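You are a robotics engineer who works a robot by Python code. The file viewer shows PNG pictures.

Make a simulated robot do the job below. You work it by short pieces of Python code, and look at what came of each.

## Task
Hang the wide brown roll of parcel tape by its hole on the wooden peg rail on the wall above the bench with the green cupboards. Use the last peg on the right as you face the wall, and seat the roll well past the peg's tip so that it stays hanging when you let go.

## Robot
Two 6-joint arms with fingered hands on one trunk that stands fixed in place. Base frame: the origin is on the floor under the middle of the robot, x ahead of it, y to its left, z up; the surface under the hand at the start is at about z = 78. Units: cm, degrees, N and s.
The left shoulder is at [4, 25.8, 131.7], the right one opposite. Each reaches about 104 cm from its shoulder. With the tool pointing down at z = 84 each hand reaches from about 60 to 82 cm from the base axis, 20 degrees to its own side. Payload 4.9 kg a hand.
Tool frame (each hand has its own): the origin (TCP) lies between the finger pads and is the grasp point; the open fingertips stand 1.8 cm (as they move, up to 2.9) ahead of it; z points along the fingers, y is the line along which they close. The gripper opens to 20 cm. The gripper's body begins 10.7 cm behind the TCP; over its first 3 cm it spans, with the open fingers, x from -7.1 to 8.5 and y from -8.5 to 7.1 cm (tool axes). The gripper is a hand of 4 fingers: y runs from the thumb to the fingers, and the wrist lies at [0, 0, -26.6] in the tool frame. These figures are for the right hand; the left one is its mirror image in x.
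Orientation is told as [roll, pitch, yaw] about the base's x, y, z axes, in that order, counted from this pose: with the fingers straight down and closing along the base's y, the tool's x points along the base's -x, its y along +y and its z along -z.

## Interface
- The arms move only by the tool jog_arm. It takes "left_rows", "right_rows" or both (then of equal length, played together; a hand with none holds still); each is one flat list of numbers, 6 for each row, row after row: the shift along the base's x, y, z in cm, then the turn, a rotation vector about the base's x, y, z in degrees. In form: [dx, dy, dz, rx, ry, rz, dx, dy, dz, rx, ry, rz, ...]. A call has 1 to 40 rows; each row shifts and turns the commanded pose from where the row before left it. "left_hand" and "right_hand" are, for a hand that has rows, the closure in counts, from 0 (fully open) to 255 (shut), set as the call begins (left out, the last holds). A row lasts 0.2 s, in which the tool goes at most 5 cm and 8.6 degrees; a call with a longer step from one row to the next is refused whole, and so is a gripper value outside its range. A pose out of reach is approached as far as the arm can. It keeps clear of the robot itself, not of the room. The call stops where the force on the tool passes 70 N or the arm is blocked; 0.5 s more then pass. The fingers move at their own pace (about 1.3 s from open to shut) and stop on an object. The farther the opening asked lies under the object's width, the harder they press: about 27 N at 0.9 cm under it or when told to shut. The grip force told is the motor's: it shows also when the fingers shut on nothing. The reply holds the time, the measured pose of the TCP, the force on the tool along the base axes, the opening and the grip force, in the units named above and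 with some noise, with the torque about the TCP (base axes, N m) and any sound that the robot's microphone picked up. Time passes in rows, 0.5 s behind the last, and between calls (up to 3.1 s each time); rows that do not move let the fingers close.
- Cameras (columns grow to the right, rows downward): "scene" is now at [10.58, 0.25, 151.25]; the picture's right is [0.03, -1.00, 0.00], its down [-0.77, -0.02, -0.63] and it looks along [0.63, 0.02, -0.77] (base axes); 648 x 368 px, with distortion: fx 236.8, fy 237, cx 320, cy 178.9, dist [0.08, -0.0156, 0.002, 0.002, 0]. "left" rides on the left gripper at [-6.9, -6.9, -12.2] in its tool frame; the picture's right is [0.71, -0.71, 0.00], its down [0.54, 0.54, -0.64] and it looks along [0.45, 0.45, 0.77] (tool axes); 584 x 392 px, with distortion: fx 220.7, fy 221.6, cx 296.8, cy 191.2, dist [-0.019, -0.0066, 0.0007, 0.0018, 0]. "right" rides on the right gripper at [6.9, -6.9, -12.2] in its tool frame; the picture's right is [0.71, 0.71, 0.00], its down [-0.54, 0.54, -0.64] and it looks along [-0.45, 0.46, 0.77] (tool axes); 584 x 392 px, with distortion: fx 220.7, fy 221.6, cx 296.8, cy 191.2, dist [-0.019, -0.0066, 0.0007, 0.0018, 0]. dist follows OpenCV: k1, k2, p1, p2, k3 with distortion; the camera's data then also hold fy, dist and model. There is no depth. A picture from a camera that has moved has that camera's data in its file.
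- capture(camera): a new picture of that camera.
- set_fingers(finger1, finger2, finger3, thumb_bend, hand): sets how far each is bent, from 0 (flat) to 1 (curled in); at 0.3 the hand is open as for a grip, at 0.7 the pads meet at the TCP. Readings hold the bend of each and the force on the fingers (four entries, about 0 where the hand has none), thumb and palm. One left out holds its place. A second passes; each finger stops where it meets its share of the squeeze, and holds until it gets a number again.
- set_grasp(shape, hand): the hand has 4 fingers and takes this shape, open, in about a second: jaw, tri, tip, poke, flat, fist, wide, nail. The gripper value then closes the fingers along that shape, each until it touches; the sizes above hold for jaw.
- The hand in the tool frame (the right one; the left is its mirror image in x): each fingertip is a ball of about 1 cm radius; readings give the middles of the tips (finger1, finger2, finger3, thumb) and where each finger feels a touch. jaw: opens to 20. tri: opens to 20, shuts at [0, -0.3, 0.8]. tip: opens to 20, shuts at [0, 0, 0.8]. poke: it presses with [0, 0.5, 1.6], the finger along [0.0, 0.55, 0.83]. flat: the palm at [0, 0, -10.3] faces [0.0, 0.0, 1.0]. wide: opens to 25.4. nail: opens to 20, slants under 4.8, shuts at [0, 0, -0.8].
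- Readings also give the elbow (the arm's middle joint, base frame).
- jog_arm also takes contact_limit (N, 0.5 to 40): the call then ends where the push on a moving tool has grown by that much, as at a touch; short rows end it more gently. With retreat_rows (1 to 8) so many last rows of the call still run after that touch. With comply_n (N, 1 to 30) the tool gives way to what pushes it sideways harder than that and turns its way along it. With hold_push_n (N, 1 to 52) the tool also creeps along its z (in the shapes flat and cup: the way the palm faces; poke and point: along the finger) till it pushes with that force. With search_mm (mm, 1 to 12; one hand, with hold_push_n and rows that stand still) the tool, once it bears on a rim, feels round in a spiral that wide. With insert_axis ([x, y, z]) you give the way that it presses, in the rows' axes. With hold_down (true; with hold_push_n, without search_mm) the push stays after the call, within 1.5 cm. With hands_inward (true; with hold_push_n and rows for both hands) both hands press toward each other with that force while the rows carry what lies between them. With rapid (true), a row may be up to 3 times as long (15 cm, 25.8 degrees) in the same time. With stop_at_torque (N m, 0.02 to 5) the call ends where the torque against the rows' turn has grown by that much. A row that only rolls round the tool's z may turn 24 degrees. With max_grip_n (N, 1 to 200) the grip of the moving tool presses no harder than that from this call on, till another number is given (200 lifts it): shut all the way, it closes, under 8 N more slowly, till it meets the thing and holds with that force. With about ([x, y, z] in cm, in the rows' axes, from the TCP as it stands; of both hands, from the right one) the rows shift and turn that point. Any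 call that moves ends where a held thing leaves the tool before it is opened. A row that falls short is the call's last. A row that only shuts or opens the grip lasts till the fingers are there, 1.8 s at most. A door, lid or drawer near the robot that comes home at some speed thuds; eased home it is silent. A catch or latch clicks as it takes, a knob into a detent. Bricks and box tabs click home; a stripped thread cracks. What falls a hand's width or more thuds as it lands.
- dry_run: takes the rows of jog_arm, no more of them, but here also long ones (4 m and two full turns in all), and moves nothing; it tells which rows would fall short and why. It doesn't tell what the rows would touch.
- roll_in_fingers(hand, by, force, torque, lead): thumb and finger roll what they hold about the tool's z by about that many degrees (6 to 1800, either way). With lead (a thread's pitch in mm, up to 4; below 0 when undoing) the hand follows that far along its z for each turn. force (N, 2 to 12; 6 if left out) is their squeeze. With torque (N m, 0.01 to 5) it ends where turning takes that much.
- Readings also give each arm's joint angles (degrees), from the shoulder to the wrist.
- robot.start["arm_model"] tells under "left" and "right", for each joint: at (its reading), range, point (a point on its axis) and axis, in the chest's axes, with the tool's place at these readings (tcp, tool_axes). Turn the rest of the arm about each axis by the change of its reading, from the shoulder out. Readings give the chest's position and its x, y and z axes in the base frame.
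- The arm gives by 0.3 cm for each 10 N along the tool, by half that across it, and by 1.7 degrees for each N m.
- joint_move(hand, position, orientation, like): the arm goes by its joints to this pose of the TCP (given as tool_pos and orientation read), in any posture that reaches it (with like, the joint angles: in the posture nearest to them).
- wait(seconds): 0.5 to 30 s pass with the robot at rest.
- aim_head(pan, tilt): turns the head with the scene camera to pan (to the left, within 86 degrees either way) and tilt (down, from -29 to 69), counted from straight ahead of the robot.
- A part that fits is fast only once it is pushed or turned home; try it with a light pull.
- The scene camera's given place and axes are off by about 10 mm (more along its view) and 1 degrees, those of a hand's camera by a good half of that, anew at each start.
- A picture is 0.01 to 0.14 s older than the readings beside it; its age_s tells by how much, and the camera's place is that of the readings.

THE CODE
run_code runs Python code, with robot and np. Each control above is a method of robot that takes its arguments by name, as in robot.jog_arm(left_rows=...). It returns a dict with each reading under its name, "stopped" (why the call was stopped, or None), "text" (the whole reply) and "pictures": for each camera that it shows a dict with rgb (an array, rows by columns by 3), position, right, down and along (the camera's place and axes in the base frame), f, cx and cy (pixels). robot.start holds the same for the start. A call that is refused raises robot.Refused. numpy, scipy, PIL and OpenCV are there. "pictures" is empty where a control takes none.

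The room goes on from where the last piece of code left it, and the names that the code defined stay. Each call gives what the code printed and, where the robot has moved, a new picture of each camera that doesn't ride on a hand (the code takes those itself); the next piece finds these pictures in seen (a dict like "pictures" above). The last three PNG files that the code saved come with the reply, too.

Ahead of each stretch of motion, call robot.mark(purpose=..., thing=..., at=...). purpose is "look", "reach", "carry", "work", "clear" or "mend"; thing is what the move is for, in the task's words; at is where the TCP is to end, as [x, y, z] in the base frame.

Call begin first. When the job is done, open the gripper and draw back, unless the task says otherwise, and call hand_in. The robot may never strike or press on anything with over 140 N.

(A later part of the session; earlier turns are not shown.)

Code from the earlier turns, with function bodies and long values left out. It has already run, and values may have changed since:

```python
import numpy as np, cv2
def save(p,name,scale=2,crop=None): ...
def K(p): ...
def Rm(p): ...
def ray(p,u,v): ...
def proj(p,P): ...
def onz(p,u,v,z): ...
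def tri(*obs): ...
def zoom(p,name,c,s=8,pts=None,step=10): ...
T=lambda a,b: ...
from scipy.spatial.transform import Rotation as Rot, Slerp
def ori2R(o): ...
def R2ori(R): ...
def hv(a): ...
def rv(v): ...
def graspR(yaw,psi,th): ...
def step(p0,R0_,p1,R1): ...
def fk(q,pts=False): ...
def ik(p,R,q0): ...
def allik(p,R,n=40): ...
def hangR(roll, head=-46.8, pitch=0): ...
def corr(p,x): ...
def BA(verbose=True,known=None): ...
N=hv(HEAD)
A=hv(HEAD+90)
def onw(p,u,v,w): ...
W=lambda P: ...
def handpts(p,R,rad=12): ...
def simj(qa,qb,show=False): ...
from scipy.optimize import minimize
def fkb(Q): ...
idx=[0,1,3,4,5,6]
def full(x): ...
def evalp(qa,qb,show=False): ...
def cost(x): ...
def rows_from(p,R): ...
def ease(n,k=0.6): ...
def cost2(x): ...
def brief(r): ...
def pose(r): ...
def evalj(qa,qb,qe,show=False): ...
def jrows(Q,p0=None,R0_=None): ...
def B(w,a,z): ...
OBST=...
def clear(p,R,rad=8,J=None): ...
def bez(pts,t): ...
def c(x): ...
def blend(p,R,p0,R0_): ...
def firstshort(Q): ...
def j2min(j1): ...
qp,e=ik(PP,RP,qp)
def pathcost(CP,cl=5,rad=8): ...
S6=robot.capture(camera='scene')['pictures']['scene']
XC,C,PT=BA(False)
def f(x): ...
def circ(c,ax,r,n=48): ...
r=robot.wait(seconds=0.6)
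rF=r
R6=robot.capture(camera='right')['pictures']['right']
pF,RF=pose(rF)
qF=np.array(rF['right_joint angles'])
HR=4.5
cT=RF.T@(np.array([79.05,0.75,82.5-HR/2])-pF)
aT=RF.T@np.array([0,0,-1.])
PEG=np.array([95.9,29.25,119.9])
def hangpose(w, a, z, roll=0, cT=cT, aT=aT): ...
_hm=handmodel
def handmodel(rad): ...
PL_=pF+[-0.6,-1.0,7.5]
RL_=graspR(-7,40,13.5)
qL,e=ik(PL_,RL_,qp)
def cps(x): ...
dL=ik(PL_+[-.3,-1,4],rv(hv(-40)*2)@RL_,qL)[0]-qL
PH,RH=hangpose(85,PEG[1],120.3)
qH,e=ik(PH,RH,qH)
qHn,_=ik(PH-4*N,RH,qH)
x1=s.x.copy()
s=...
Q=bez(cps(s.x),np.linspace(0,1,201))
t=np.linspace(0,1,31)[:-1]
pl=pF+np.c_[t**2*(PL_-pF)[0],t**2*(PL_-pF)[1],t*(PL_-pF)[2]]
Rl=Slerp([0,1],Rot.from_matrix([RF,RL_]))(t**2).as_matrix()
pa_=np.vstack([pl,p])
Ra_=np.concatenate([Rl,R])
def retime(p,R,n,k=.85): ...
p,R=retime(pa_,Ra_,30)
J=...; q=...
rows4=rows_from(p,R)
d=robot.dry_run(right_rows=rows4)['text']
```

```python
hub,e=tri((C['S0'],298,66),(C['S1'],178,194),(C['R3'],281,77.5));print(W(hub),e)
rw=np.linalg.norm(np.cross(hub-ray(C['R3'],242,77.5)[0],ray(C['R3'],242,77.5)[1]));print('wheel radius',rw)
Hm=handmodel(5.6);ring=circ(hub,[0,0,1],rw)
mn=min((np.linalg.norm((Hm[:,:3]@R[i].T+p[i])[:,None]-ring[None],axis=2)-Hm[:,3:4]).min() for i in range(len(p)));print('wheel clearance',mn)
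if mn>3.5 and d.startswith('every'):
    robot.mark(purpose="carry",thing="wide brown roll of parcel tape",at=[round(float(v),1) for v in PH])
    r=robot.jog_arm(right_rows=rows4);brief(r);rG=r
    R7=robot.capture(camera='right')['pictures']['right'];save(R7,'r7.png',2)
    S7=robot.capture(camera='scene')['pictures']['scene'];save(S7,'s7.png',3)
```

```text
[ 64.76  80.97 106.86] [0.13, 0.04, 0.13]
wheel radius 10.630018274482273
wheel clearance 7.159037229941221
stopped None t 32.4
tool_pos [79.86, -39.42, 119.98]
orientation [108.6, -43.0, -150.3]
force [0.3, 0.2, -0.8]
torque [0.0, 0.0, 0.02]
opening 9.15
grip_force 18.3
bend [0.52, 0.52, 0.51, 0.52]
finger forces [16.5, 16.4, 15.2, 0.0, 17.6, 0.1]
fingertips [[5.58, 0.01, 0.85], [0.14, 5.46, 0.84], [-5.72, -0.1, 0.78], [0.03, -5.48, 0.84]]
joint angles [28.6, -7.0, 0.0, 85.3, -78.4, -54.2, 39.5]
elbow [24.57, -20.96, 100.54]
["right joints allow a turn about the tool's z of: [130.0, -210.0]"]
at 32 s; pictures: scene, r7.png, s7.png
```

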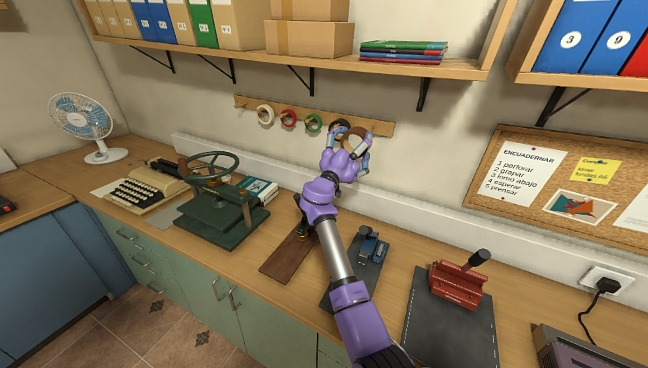

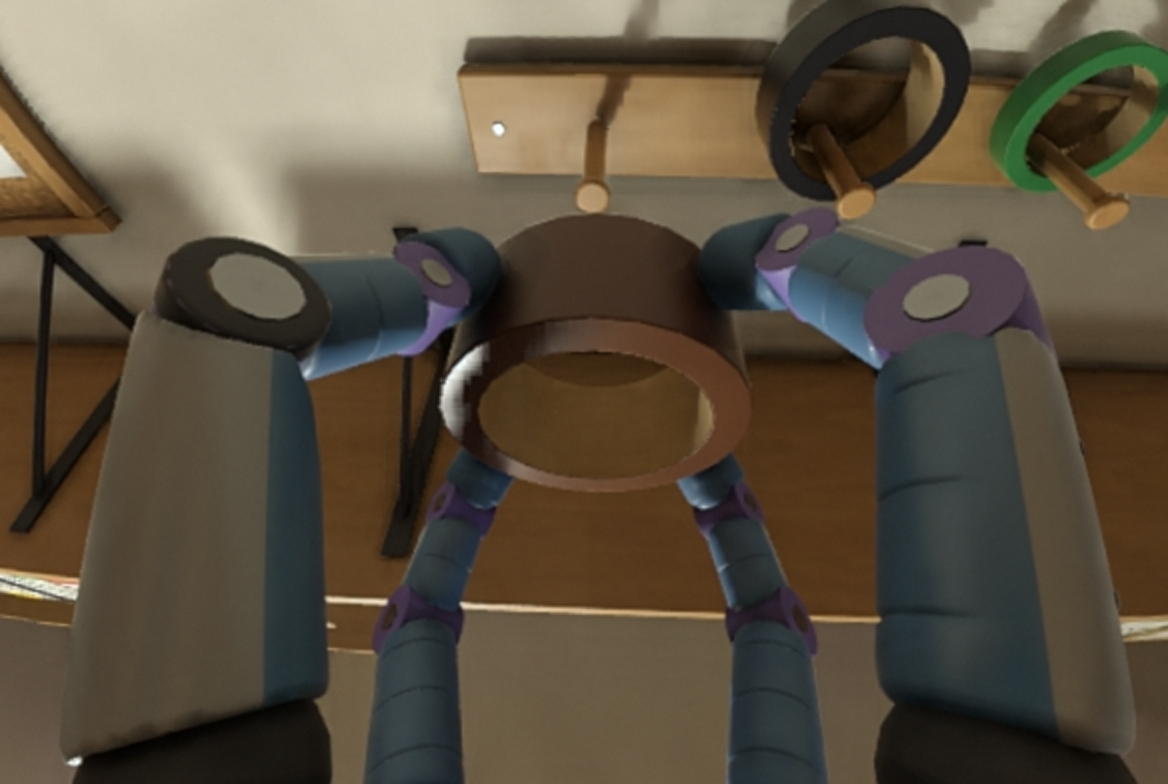

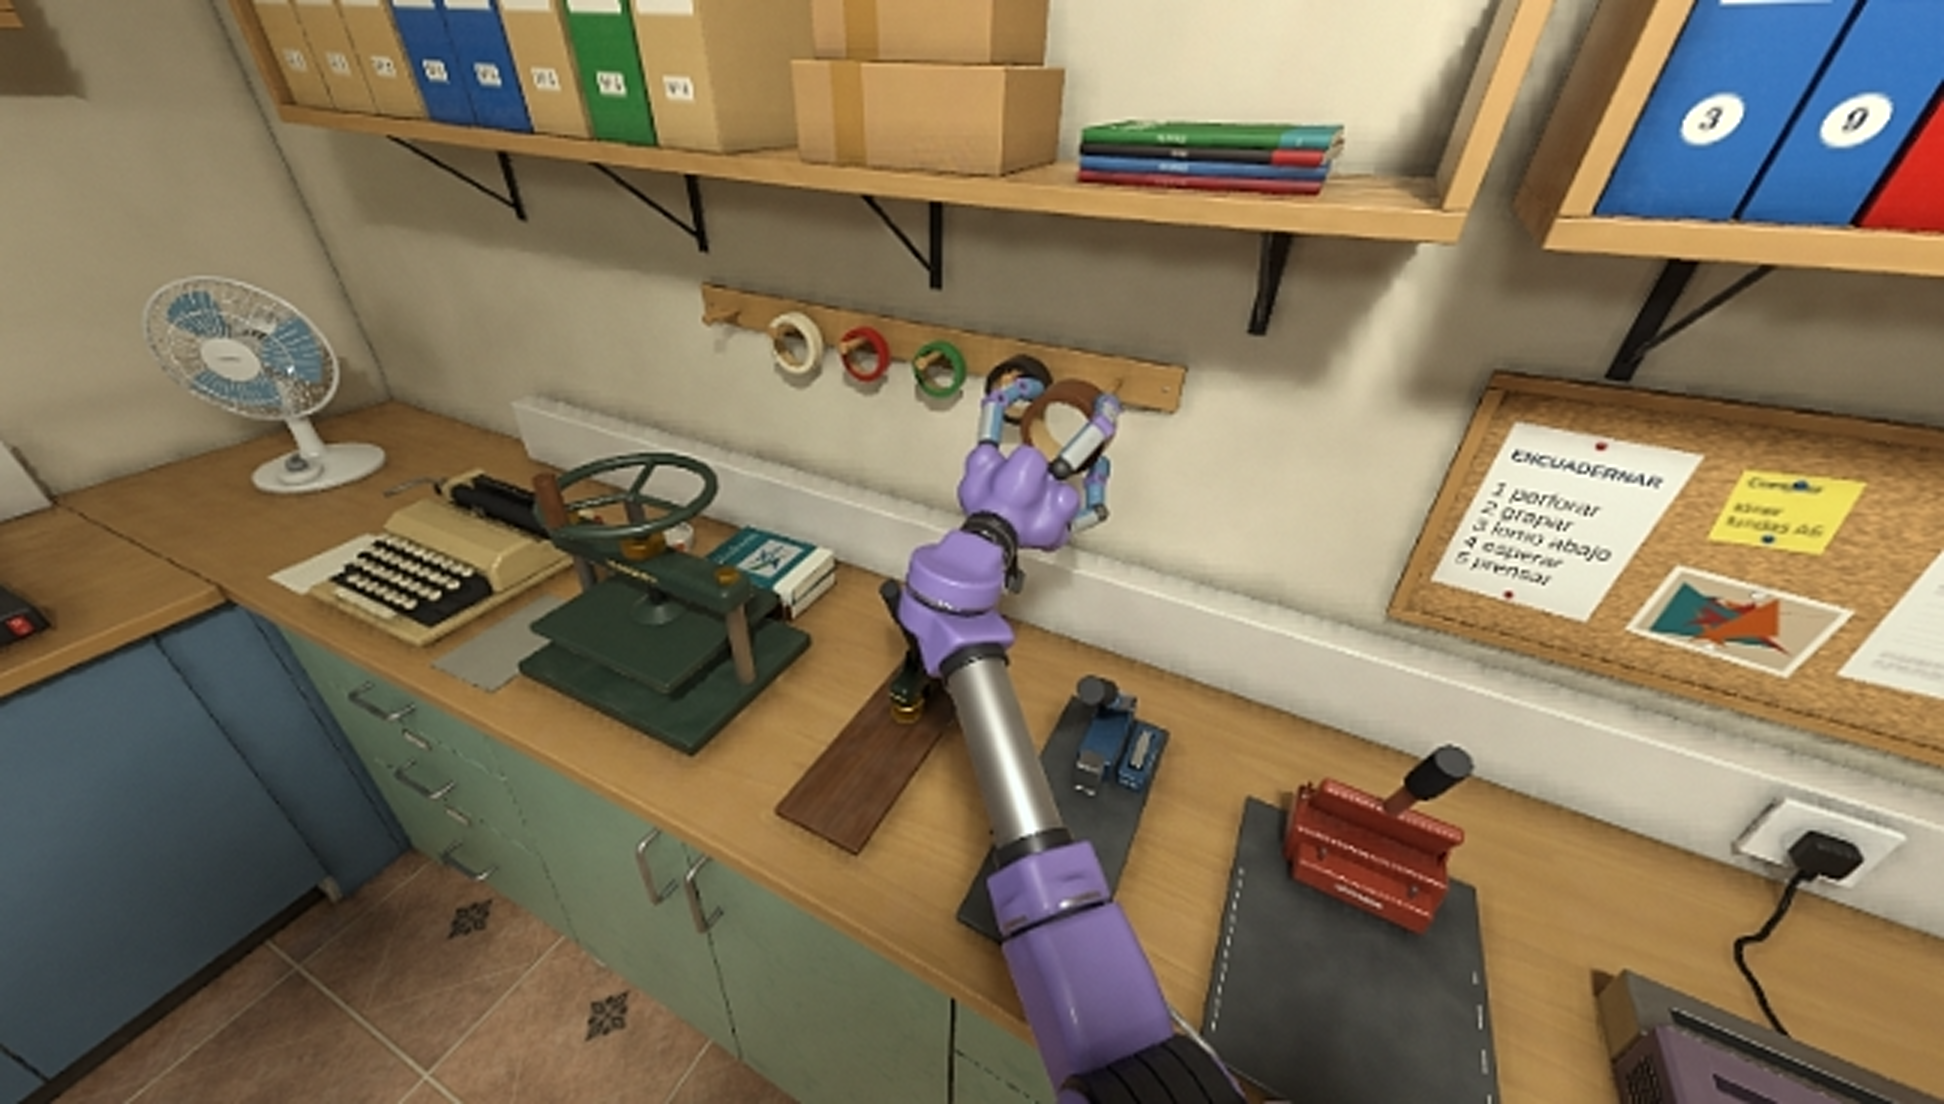

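```python
C['R7']=corr(R7,XC[6:])
zoom(R7,'a.png',(220,15,450,125),6,pts=proj(C['R7'],[PT[k] for k in ('peg','root','railT','railB','peg2')]))
zoom(S6,'b.png',(320,110,410,155),14)
```

```text
at 32 s; pictures: a.png, b.png
```

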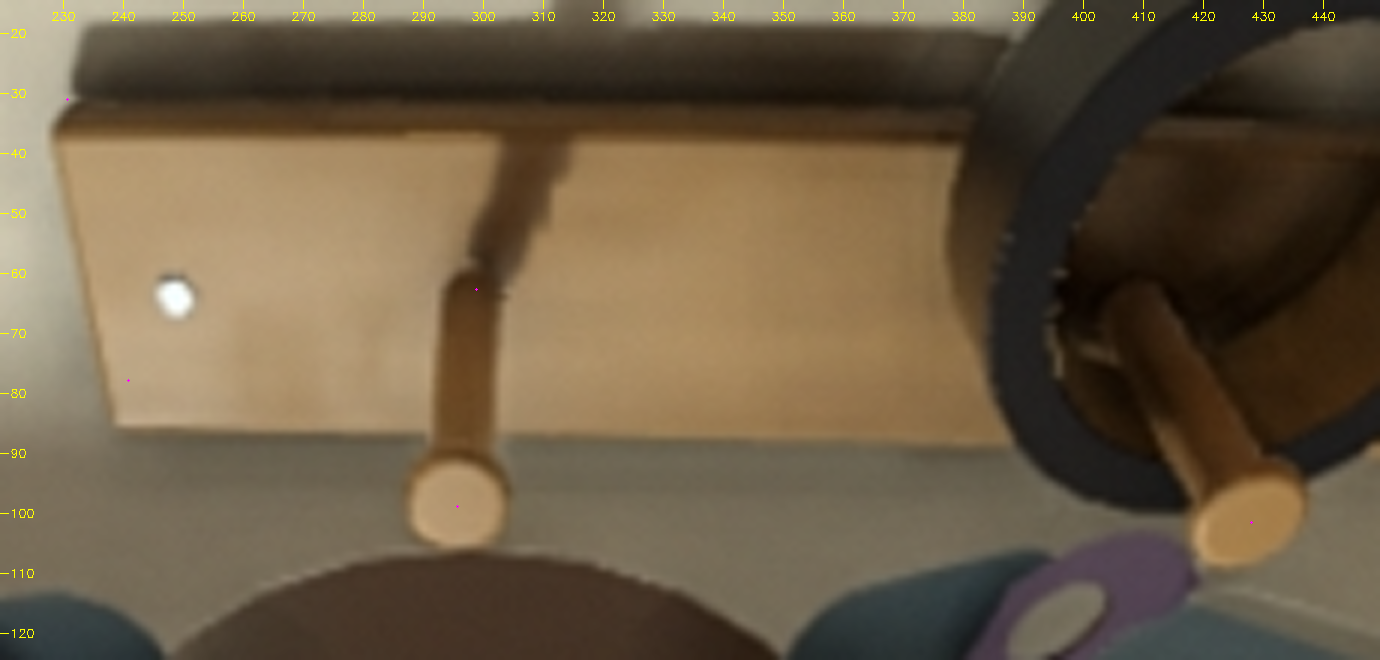

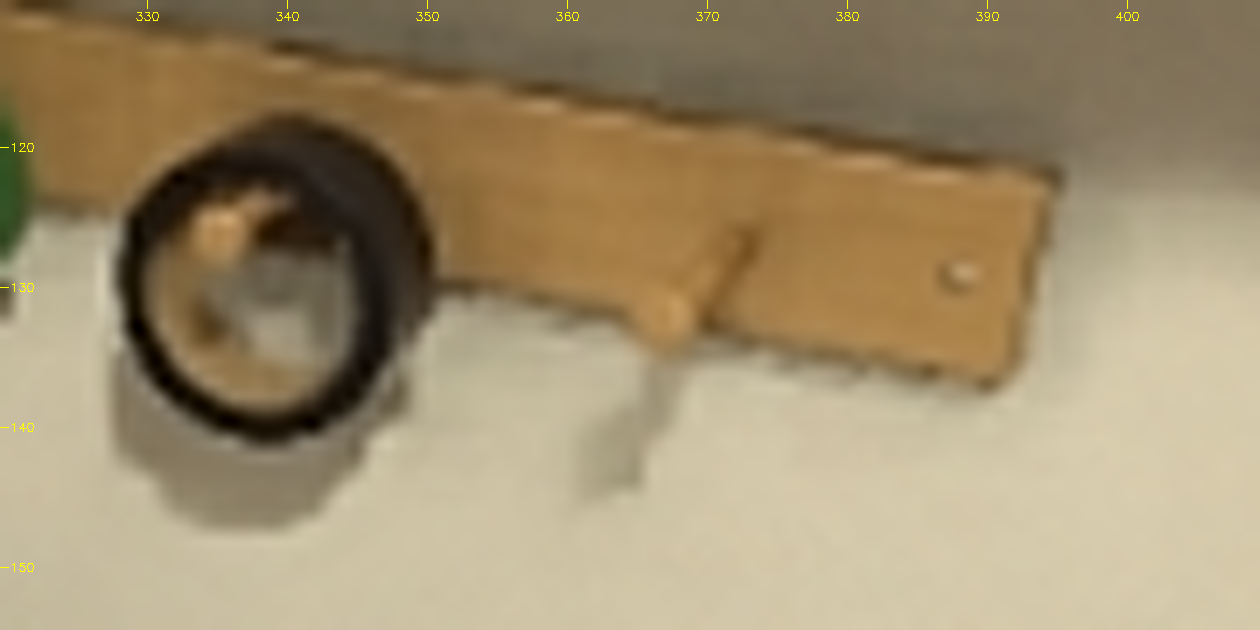

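```python
for n,o in {'tip':[('R7',295.7,99),('S6',366.9,132.2),('S5',132.3,58.7),('R0',234.5,301.3)],'root':[('R7',298,64),('S6',372.3,126.8),('S5',137.5,49.8),('R2',7,107.5)],
 'screw':[('R7',248.7,64),('S6',388,129),('S5',159.7,48),('S0',526.3,46.7)],'cB':[('R7',228.7,37.5),('S6',391,137),('S5',171,58)],'cT':[('R7',238.7,85.3),('S6',394.3,123),('S5',162.3,37.5)]}.items():
    X,e=tri(*[(C[c],u,v) for c,u,v in o]);print(n,W(X),e)
pG,RG_=pose(rG);print('roll centre',W(pG+RG_@cT),'axis',W(RG_@aT))
cc=pG+RG_@cT;ax=RG_@aT
pts=np.vstack([circ(cc-ax*HR/2,ax,4.96),circ(cc-ax*HR/2,ax,3.77),circ(cc+ax*HR/2,ax,4.96)])
zoom(R7,'a.png',(200,80,400,260),5,pts=proj(C['R7'],pts))
d_=np.linalg.norm(PT['root']-C['R7']['position']);print('shaft dia',9.6/220.7*(PT['root']-C['R7']['position'])@C['R7']['along'],'knob',16.5/220.7*(PT['peg']-C['R7']['position'])@C['R7']['along'])
```

```text
tip [ 95.94  29.2  120.  ] [0.03, 0.09, 0.04, 0.11]
root [103.28  29.28 119.83] [0.08, 0.07, 0.01, 0.08]
screw [103.45  23.2  120.  ] [0.02, 0.06, 0.02, 0.04]
cB [103.36  21.39 117.09] [0.08, 0.02, 0.09]
cT [103.61  21.31 122.75] [0.08, 0.07, 0.04]
roll centre [ 85.05  29.49 120.31] axis [ 1. -0.  0.]
shaft dia 1.1444477839835463 knob 1.6424747382513916
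at 32 s; pictures: a.png
```

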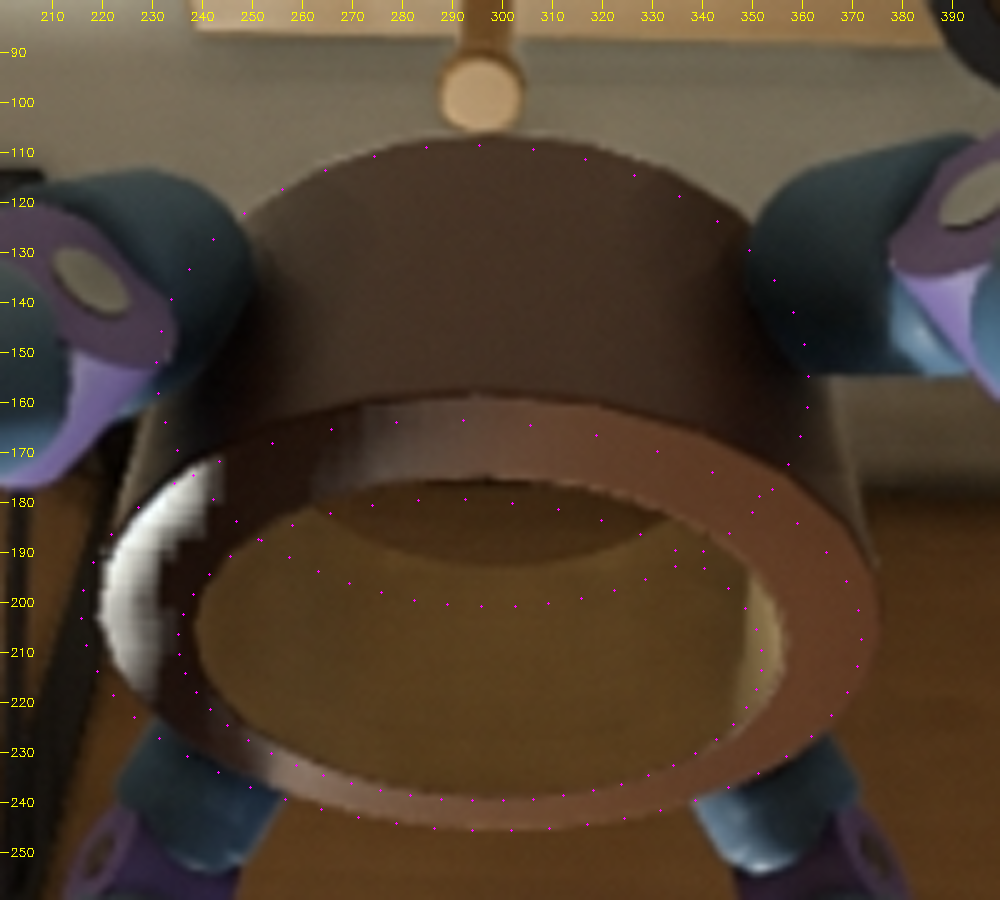

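```python
c0=W(cc);t=ease(11,.9)
w_=c0[0]+(100.65-c0[0])*t;a_=c0[1]+(29.05-c0[1])*np.minimum(1,t*2)
z_=np.interp(w_,[c0[0],94,98.5,100.65],[c0[2],119.4,118.7,117.7])
p=np.array([B(w,a,z)-RG_@cT for w,a,z in zip(w_,a_,z_)]);R=np.tile(RG_,(len(p),1,1))
rows5=rows_from(p,R);d=robot.dry_run(right_rows=rows5+[0,0,-1.5,0,0,0])['text'];print(d)
q=np.array(rG['right_joint angles'])
for i in (0,4,7,11):
    q,e=ik(p[i],R[i],q);print(q.round(),{k:round(float(v),1) for k,v in clear(p[i],R[i],5.6,fk(q,True)[2]).items() if v<12})
if d.startswith('every'):
    robot.mark(purpose="carry",thing="wide brown roll of parcel tape onto the last peg on the right",at=[round(float(v),1) for v in p[-1]-[0,0,.8]])
    r=robot.jog_arm(right_rows=rows5);brief(r);rH=r
    R8=robot.capture(camera='right')['pictures']['right'];save(R8,'r8.png',2)
    S8=robot.capture(camera='scene')['pictures']['scene'];zoom(S8,'s8.png',(310,95,430,195),9)
```

```text
rows 11 max step 2.15 0.0
every row is in reach
right fingertips at the last pose, as now bent (base frame): [[94.4, -49.6, 112.3], [93.2, -48.2, 119.8], [87.2, -53.7, 119.9], [88.7, -54.8, 112.4]]
[ 29.  -7.   0.  85. -79. -54.  40.] {'eye': 9.8, 'blue': 10.0, 'peg': 4.9, 'black': 8.6, 'peg2': 10.7}
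[ 33.  -2.   0.  78. -77. -54.  44.] {'eye': 10.1, 'blue': 6.9, 'peg': 0.2, 'black': 5.7, 'peg2': 8.3}
[ 40.   3.   0.  65. -78. -52.  51.] {'eye': 8.8, 'blue': 3.7, 'peg': -5.6, 'black': 3.2, 'peg2': 6.9}
[ 46.   5.   0.  52. -83. -51.  60.] {'eye': 8.8, 'blue': 2.5, 'peg': -4.4, 'black': 2.7, 'peg2': 5.4}
stopped None t 35.0
tool_pos [90.41, -51.07, 117.5]
orientation [108.6, -43.0, -150.3]
force [0.5, 0.6, -2.0]
torque [0.05, -0.02, 0.02]
opening 9.16
grip_force 17.6
bend [0.52, 0.52, 0.51, 0.52]
finger forces [16.5, 16.9, 15.3, 0.0, 18.2, 0.1]
fingertips [[5.58, 0.01, 0.85], [0.14, 5.46, 0.84], [-5.72, -0.1, 0.78], [0.03, -5.48, 0.84]]
joint angles [46.2, 5.5, 0.0, 52.5, -83.2, -50.6, 60.1]
elbow [32.98, -29.65, 108.42]
["right joints allow a turn about the tool's z of: [110.0, -230.0]"]
at 35 s; pictures: scene, r8.png, s8.png
```

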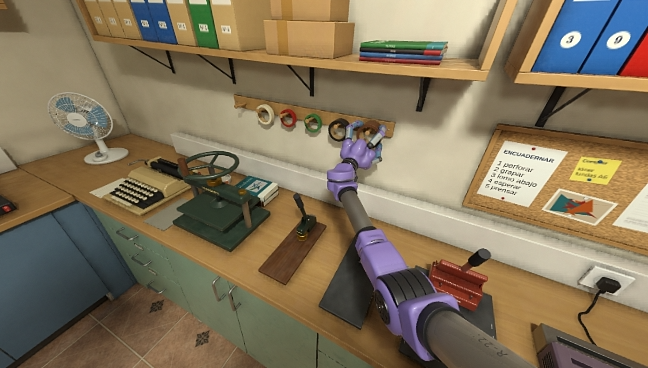

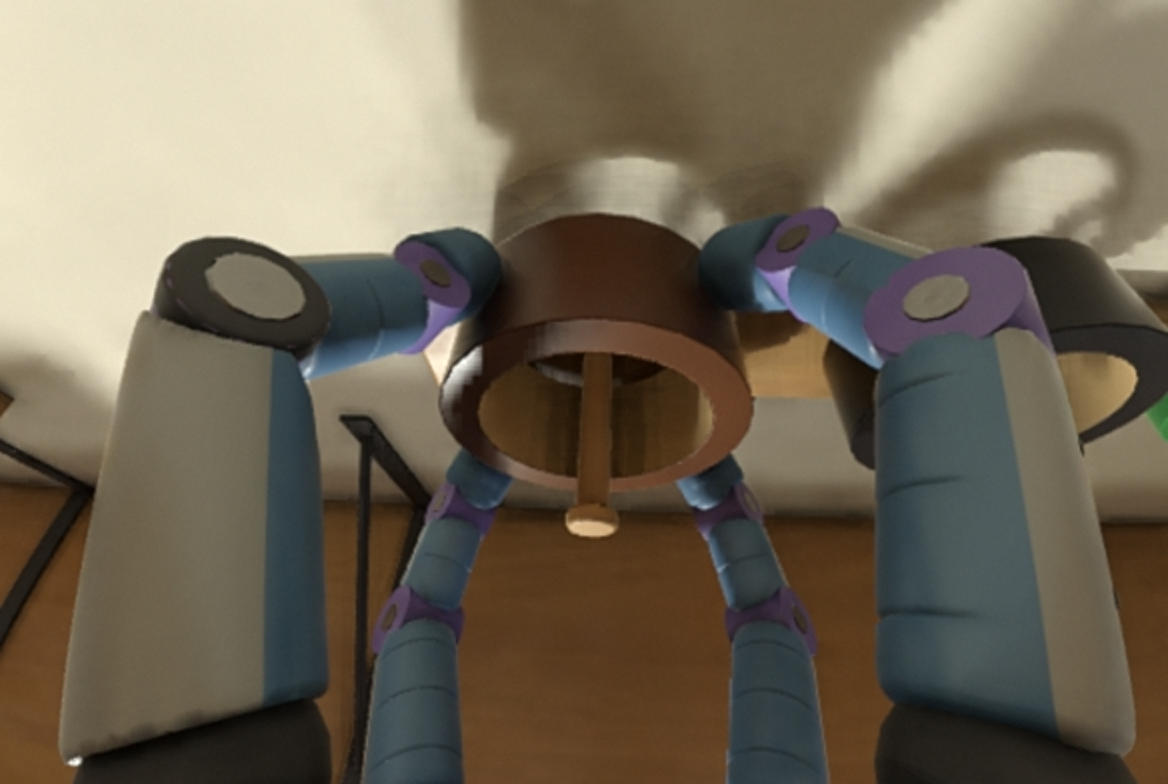

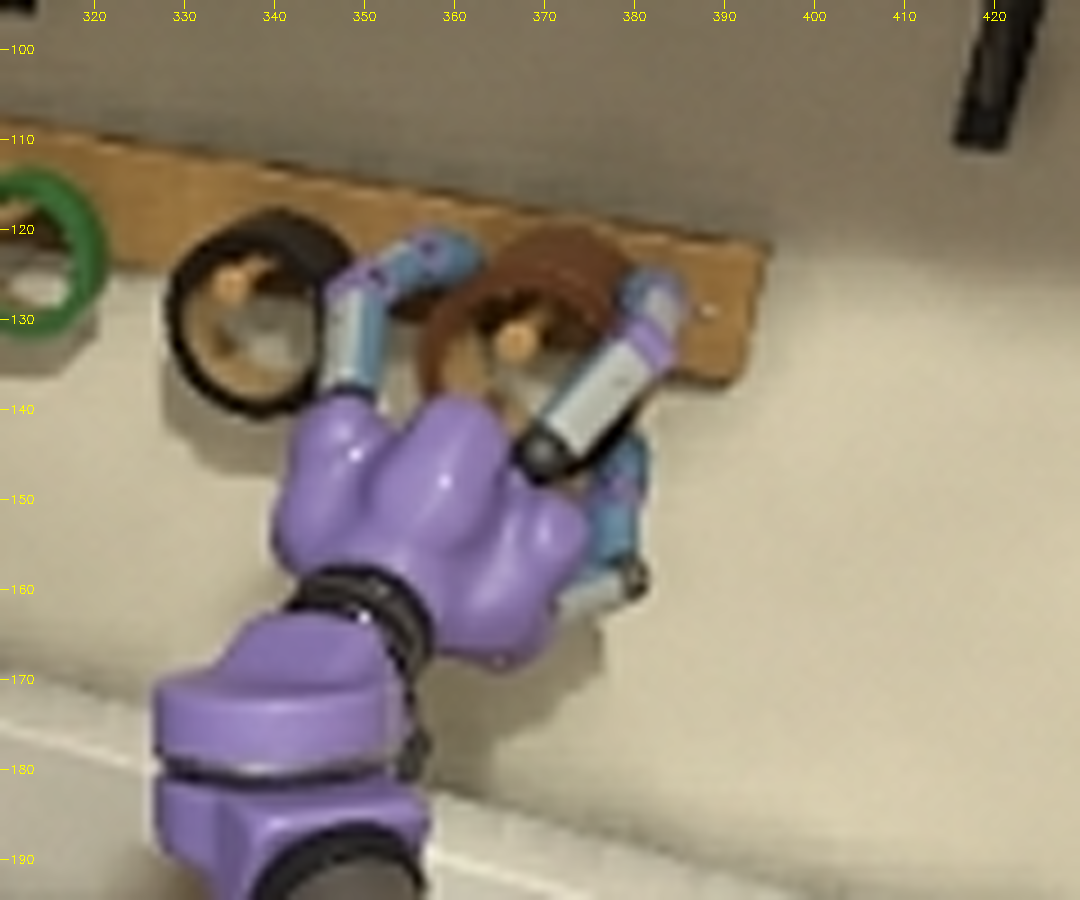

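```python
robot.mark(purpose="carry",thing="wide brown roll of parcel tape onto the last peg on the right",at=[90.4,-51.1,116.6])
r=robot.jog_arm(right_rows=[0,0,-0.12,0,0,0]*11,contact_limit=2.5);brief(r);rI=r
R9=robot.capture(camera='right')['pictures']['right'];save(R9,'r9.png',2)
pI,RI=pose(rI);print(W(pI+RI@cT))
```

```text
stopped stopped in row 10 (right hand): the force on the tool changed by as much as was asked; the commanded pose now lies on the row's line, as far along as the tool got t 37.5
tool_pos [90.32, -51.08, 116.54]
orientation [108.4, -43.1, -150.3]
force [0.8, -0.1, 1.5]
torque [-0.01, 0.02, -0.03]
opening 9.19
grip_force 17.9
bend [0.52, 0.52, 0.51, 0.52]
finger forces [16.3, 17.4, 15.9, 0.1, 16.5, 0.0]
fingertips [[5.58, 0.01, 0.85], [0.02, 5.61, 0.83], [-5.67, 0.02, 0.8], [0.03, -5.48, 0.84]]
joint angles [46.2, 5.5, 0.0, 51.4, -84.2, -50.7, 61.6]
elbow [32.98, -29.65, 108.42]
["right joints allow a turn about the tool's z of: [110.0, -230.0]", "stopped in row 10 (right hand): the force on the tool changed by as much as was asked; the commanded pose now lies on the row's line, as far along as the tool got"]
[100.7   28.83 116.86]
at 37 s; pictures: scene, r9.png
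```

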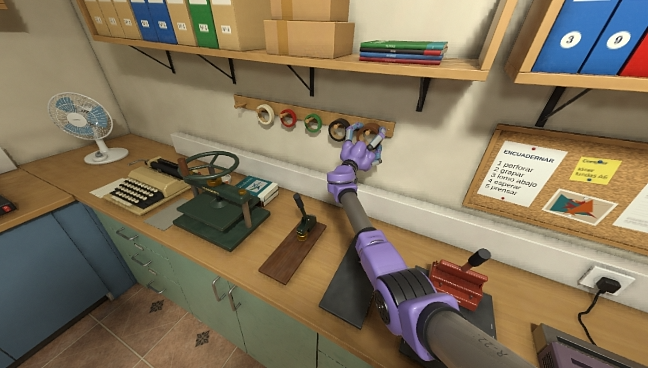

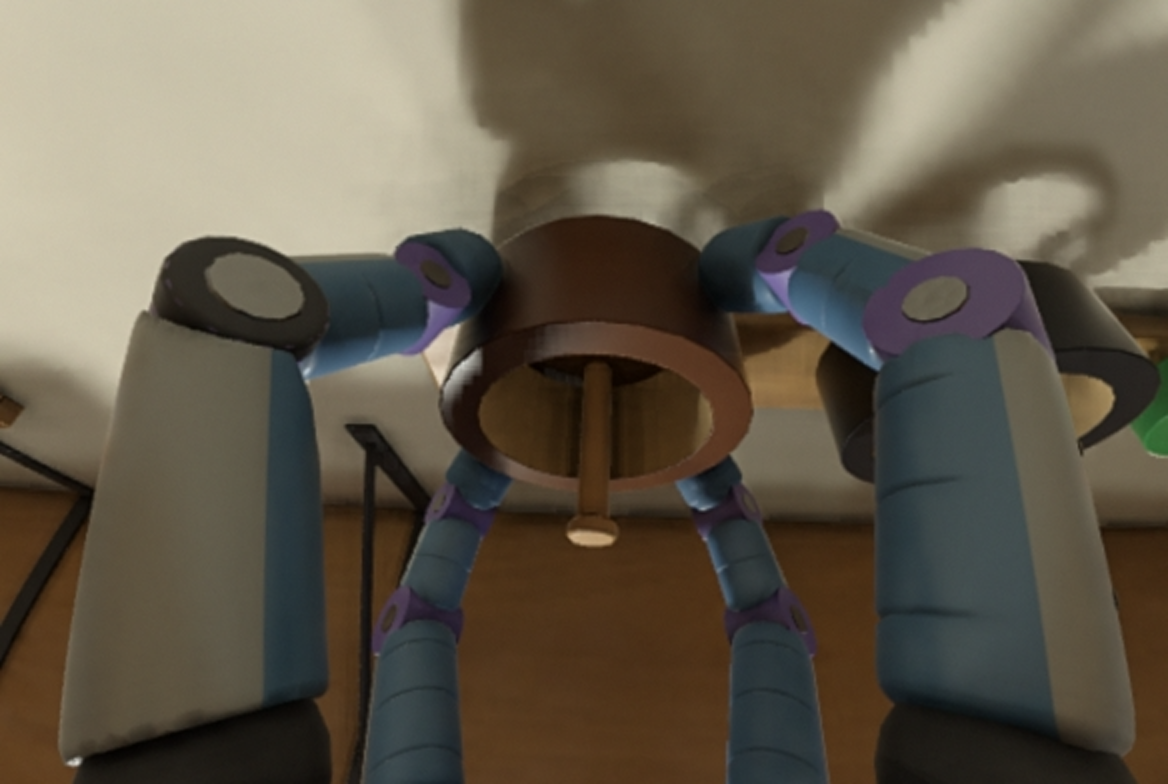

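```python
robot.mark(purpose="clear",thing="wide brown roll of parcel tape",at=[round(float(v),1) for v in pI-17*N+[0,0,3]])
r=robot.jog_arm(right_rows=[0]*6*3,right_hand=90);brief(r);rJ=r
R10=robot.capture(camera='right')['pictures']['right'];save(R10,'r10.png',2)
```

```text
stopped None t 39.0
tool_pos [90.3, -51.1, 116.54]
orientation [108.6, -43.0, -150.3]
force [-0.4, -0.5, 0.0]
torque [0.0, -0.02, -0.03]
opening 12.91
grip_force 0.0
bend [0.44, 0.44, 0.44, 0.44]
finger forces [0.1, 0.0, 0.0, 0.0, 0.1, 0.0]
fingertips [[7.37, 0.01, 0.83], [0.02, 7.43, 0.79], [-7.46, -0.01, 0.78], [-0.05, -7.44, 0.81]]
joint angles [46.2, 5.5, 0.0, 51.3, -84.3, -50.7, 61.8]
elbow [32.98, -29.65, 108.42]
["right joints allow a turn about the tool's z of: [110.0, -230.0]"]
at 39 s; pictures: scene, r10.png
```

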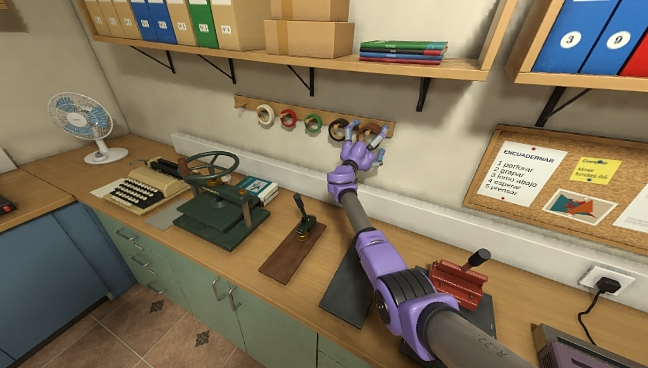

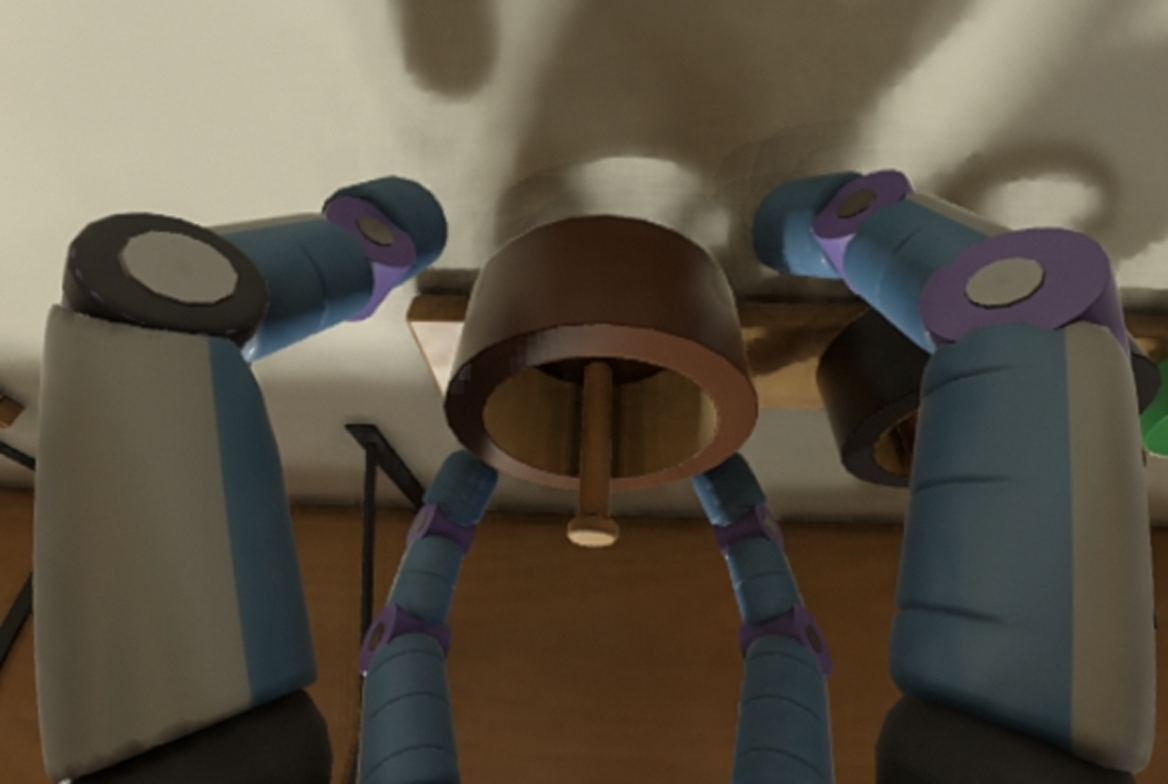

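```python
pJ,RJ=pose(rJ);t=ease(12,.9);back=20*t;k=np.clip((back-5)/15,0,1)**1.5
p=pJ-np.outer(back,N)+np.outer(k,-3*A+[0,0,4.5]);R=np.tile(RJ,(len(p),1,1))
q=np.array(rJ['right_joint angles'])
for i in range(0,13,2):
    q,e=ik(p[i],R[i],q);print(q.round(),round(q[1]-j2min(q[0]),1),{k_:round(float(v),1) for k_,v in clear(p[i],R[i],7.4,fk(q,True)[2]).items() if v<10 and k_!='peg'})
rows6=rows_from(p,R);d=robot.dry_run(right_rows=rows6)['text'];print(d)
if d.startswith('every'):
    robot.mark(purpose="clear",thing="wide brown roll of parcel tape",at=[round(float(v),1) for v in p[-1]])
    r=robot.jog_arm(right_rows=rows6);brief(r)
    R11=robot.capture(camera='right')['pictures']['right'];save(R11,'r11.png',2)
    S9=robot.capture(camera='scene')['pictures']['scene'];save(S9,'s9.png',3)
```

```text
[ 46.   6.   0.  52. -84. -51.  62.] 22.7 {'eye': 8.6, 'blue': 2.0, 'black': 2.9, 'peg2': 5.3}
[ 44.   5.   0.  56. -83. -51.  59.] 21.2 {'eye': 8.2, 'blue': 1.9, 'black': 2.9, 'peg2': 5.7}
[ 38.   3.   0.  65. -80. -52.  54.] 17.5 {'eye': 7.8, 'blue': 2.4, 'black': 3.3, 'peg2': 6.7}
[ 32.  -1.   0.  76. -78. -53.  47.] 12.4 {'eye': 9.5, 'blue': 5.0, 'black': 5.7, 'peg2': 9.0}
[ 27.  -4.   0.  87. -76. -54.  40.] 6.9 {'blue': 8.1, 'black': 9.5}
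[ 23.  -8.   0.  95. -76. -53.  34.] 2.1 {'blue': 7.2}
[ 21. -10.   0.  98. -77. -53.  32.] -0.2 {'blue': 6.6}
rows 12 max step 2.64 0.0
every row is in reach
right fingertips at the last pose, as now bent (base frame): [[79.4, -36.7, 116.2], [77.7, -34.9, 126.4], [70.0, -42.1, 126.4], [71.8, -43.8, 116.2]]
stopped None t 41.9
tool_pos [74.3, -38.88, 121.09]
orientation [108.6, -43.1, -150.1]
force [0.9, -0.5, 0.6]
torque [0.04, 0.0, 0.01]
opening 12.91
grip_force 0.1
bend [0.44, 0.44, 0.44, 0.44]
finger forces [0.1, 0.1, 0.0, 0.1, 0.0, 0.1]
fingertips [[7.37, 0.01, 0.83], [0.02, 7.43, 0.79], [-7.46, -0.01, 0.78], [-0.05, -7.44, 0.81]]
joint angles [21.2, -9.9, 0.0, 97.7, -76.6, -52.6, 31.8]
elbow [20.69, -19.54, 98.44]
["right joints allow a turn about the tool's z of: [140.0, -200.0]"]
at 42 s; pictures: scene, r11.png, s9.png
```

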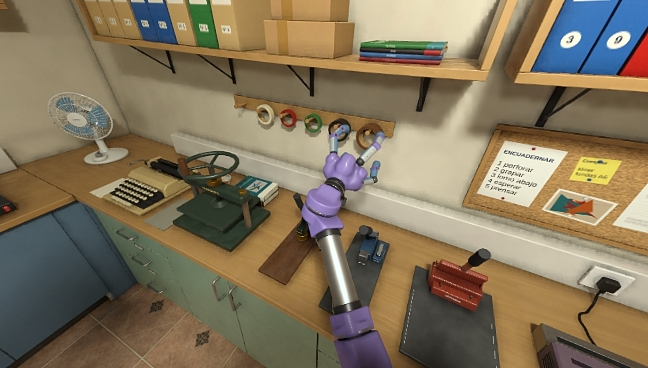

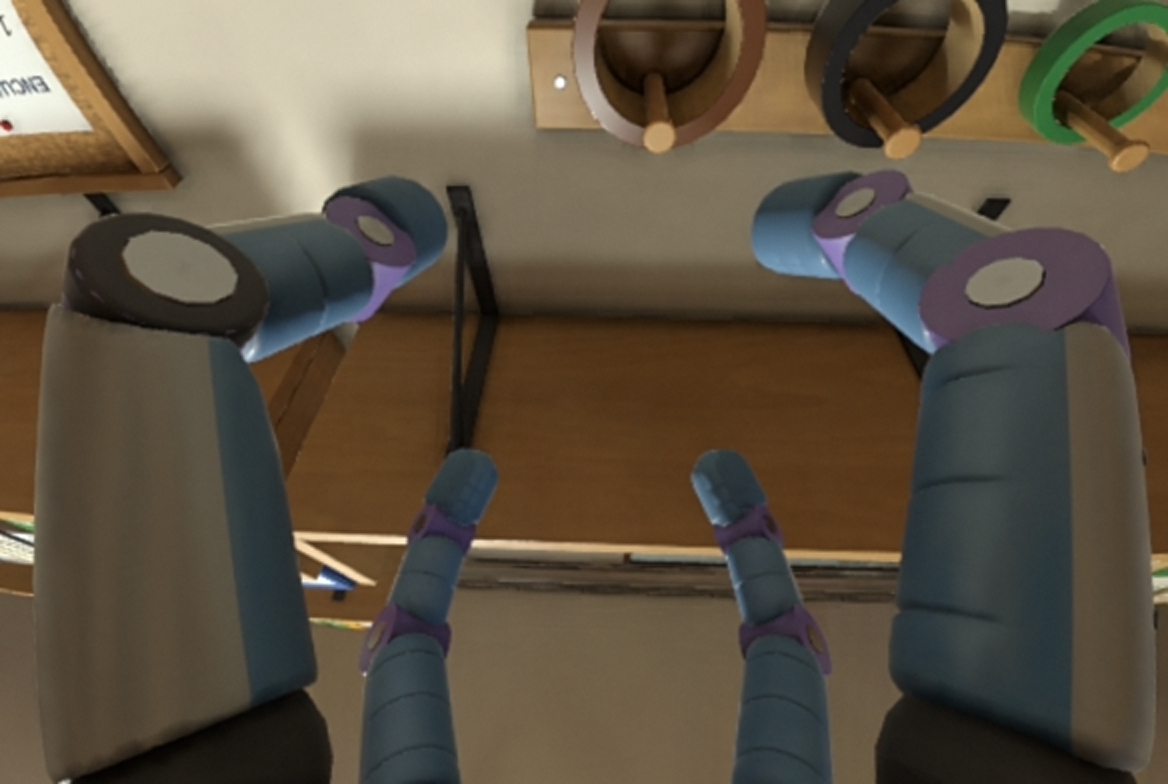

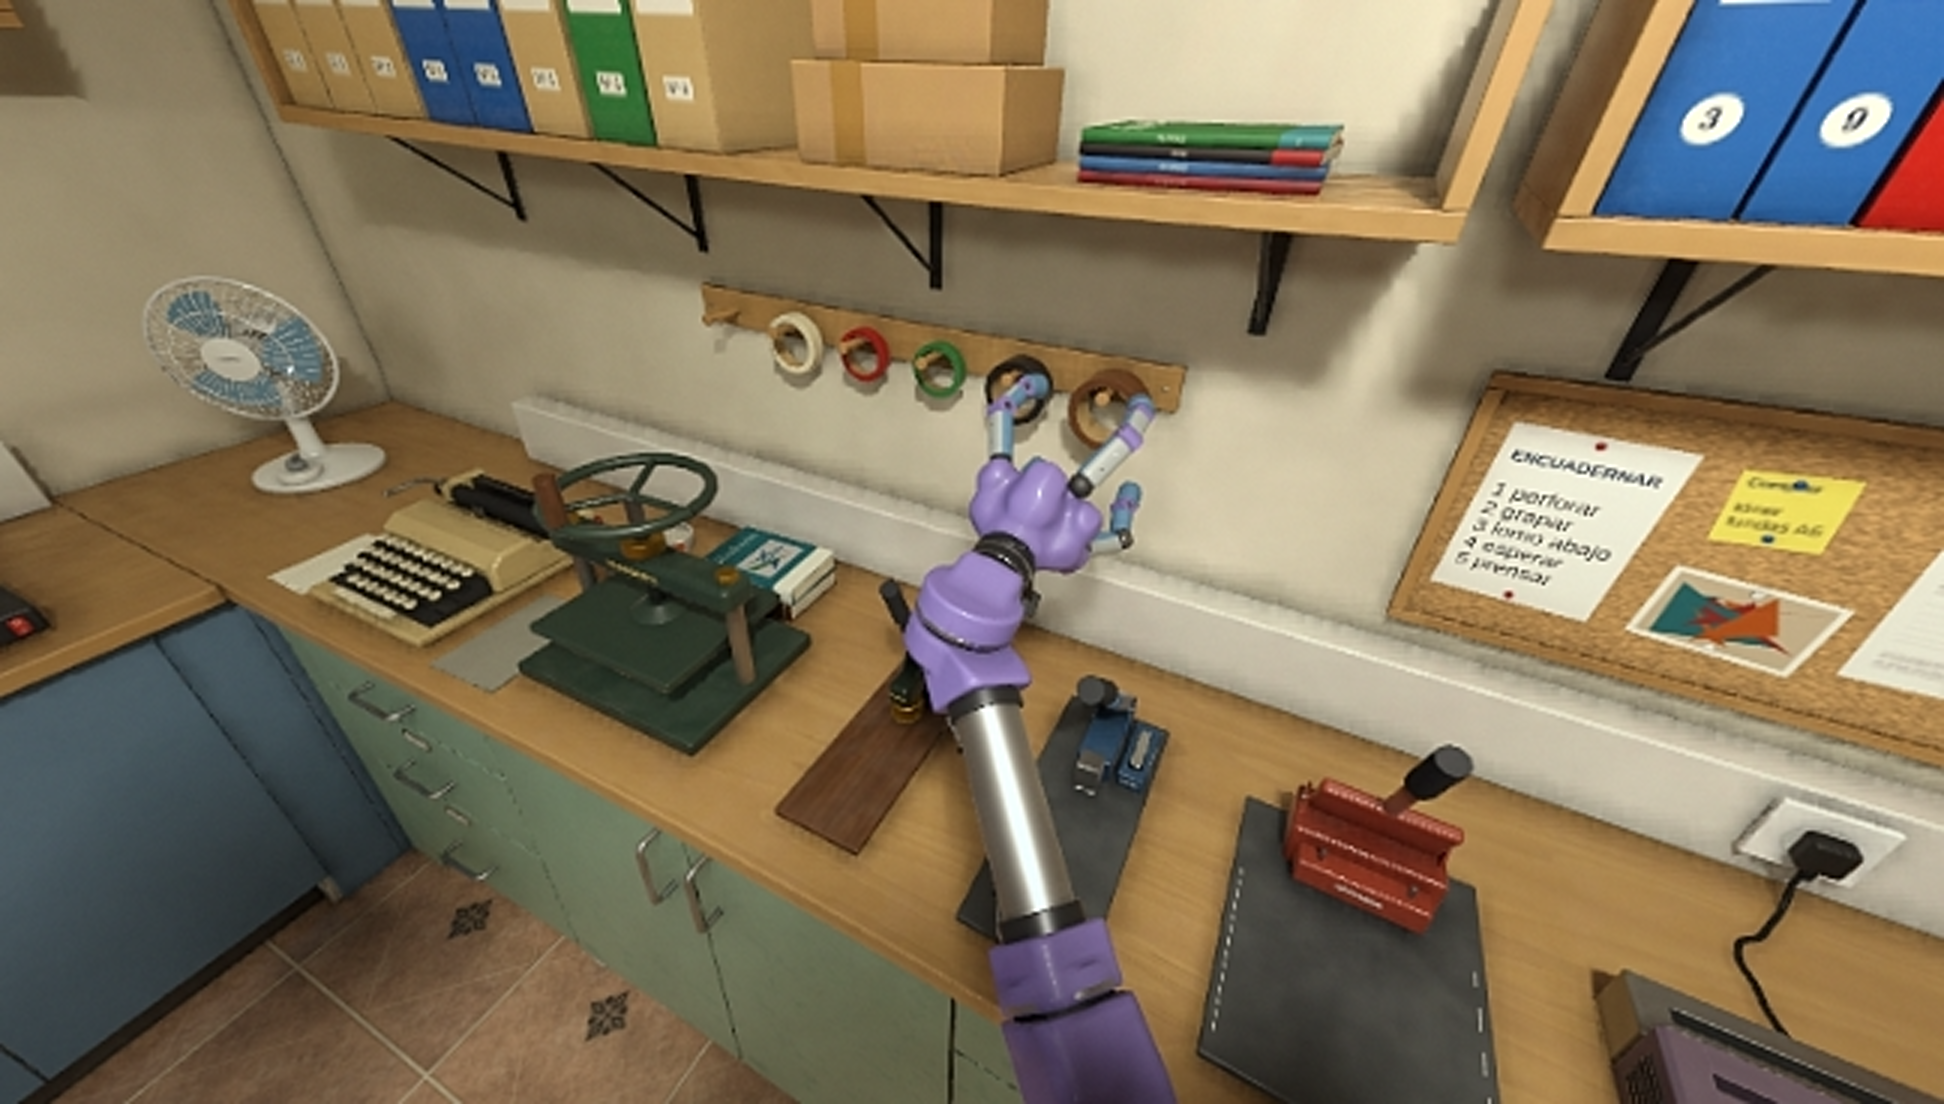

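```python
r=robot.wait(seconds=2)
R12=robot.capture(camera='right')['pictures']['right'];S10=robot.capture(camera='scene')['pictures']['scene']
c=corr(R12,XC[6:]);ctr=B(100.7,29.25,116.7)
pts=np.vstack([circ(ctr-N*HR/2,N,4.96),circ(ctr-N*HR/2,N,3.77)])
zoom(R12,'a.png',(255,0,405,95),8,pts=proj(c,pts))
zoom(S10,'b.png',(320,105,410,165),12,pts=proj(corr(S10,XC[:6]),pts))
print('change',np.abs(R12['rgb'][:90,270:400].astype(int)-R11['rgb'][:90,270:400]).mean())
```

```text
change 3.043076923076923
at 44 s; pictures: scene, a.png, b.png
```

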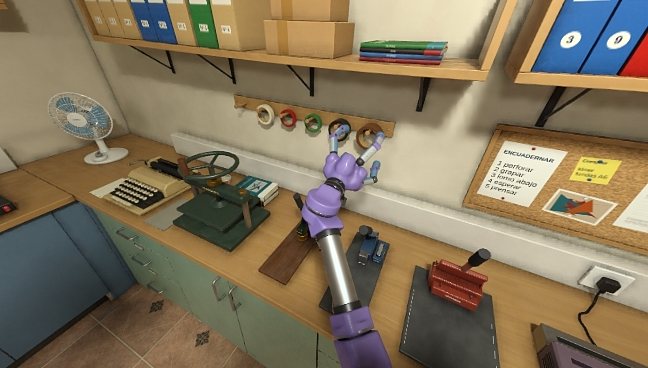

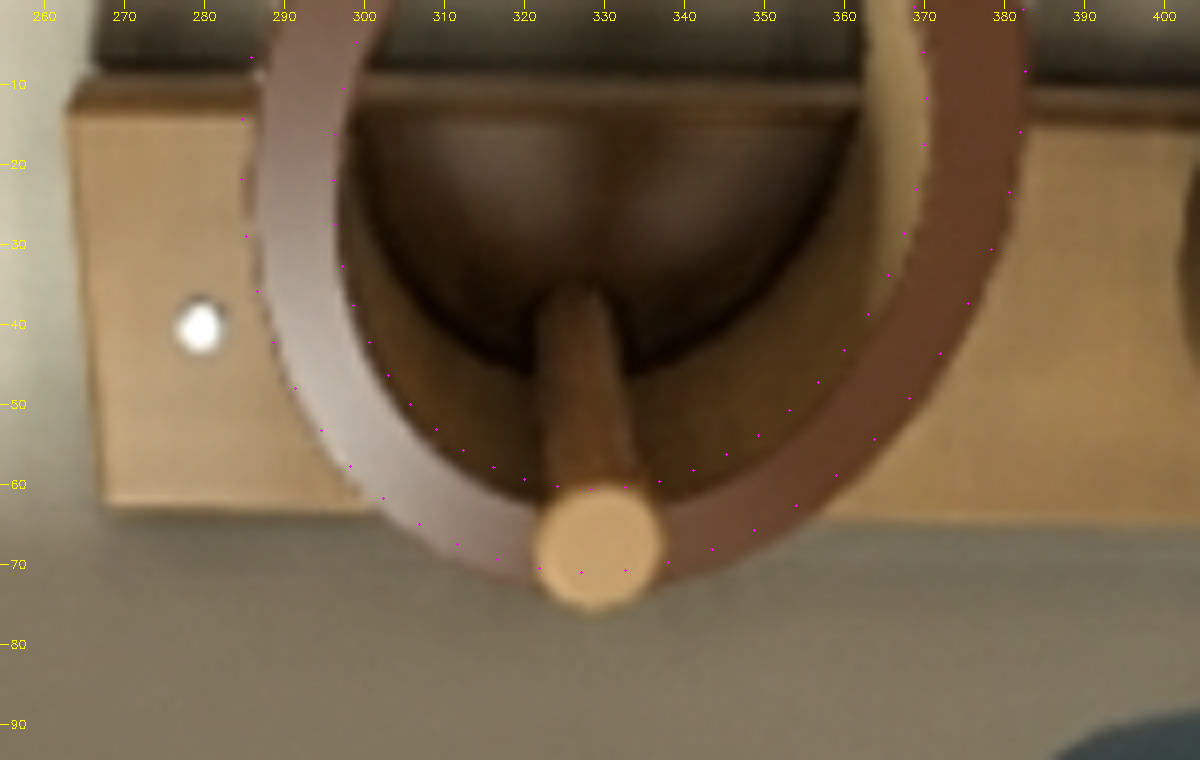

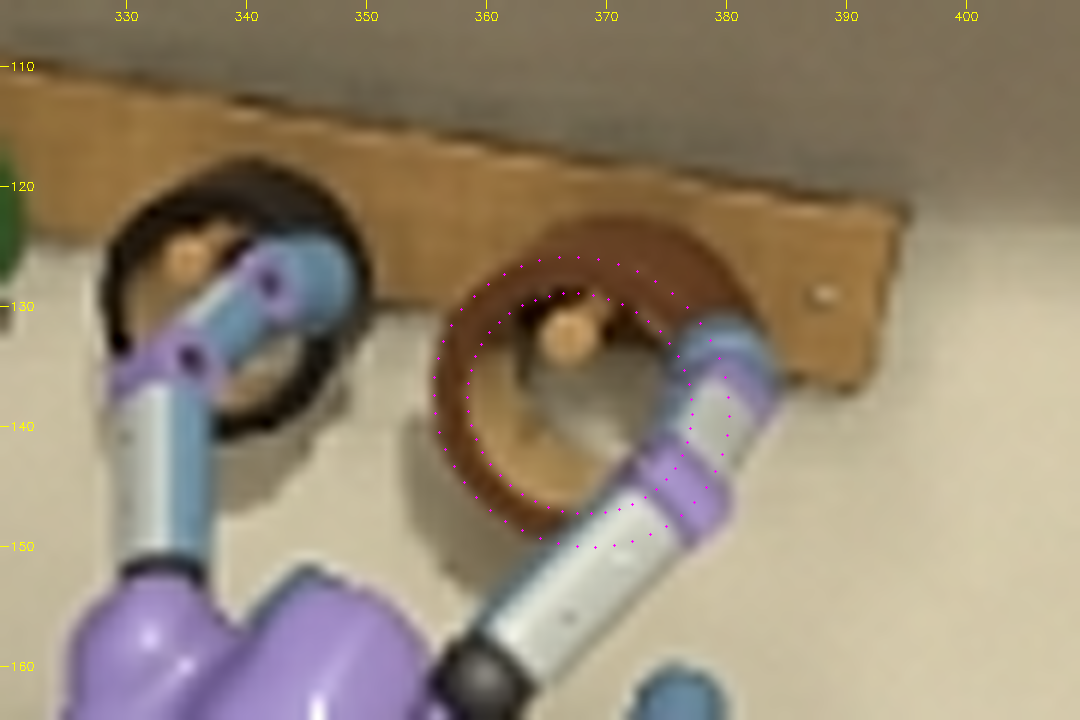

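Request:
hand_in()

```text
Handed in.
```

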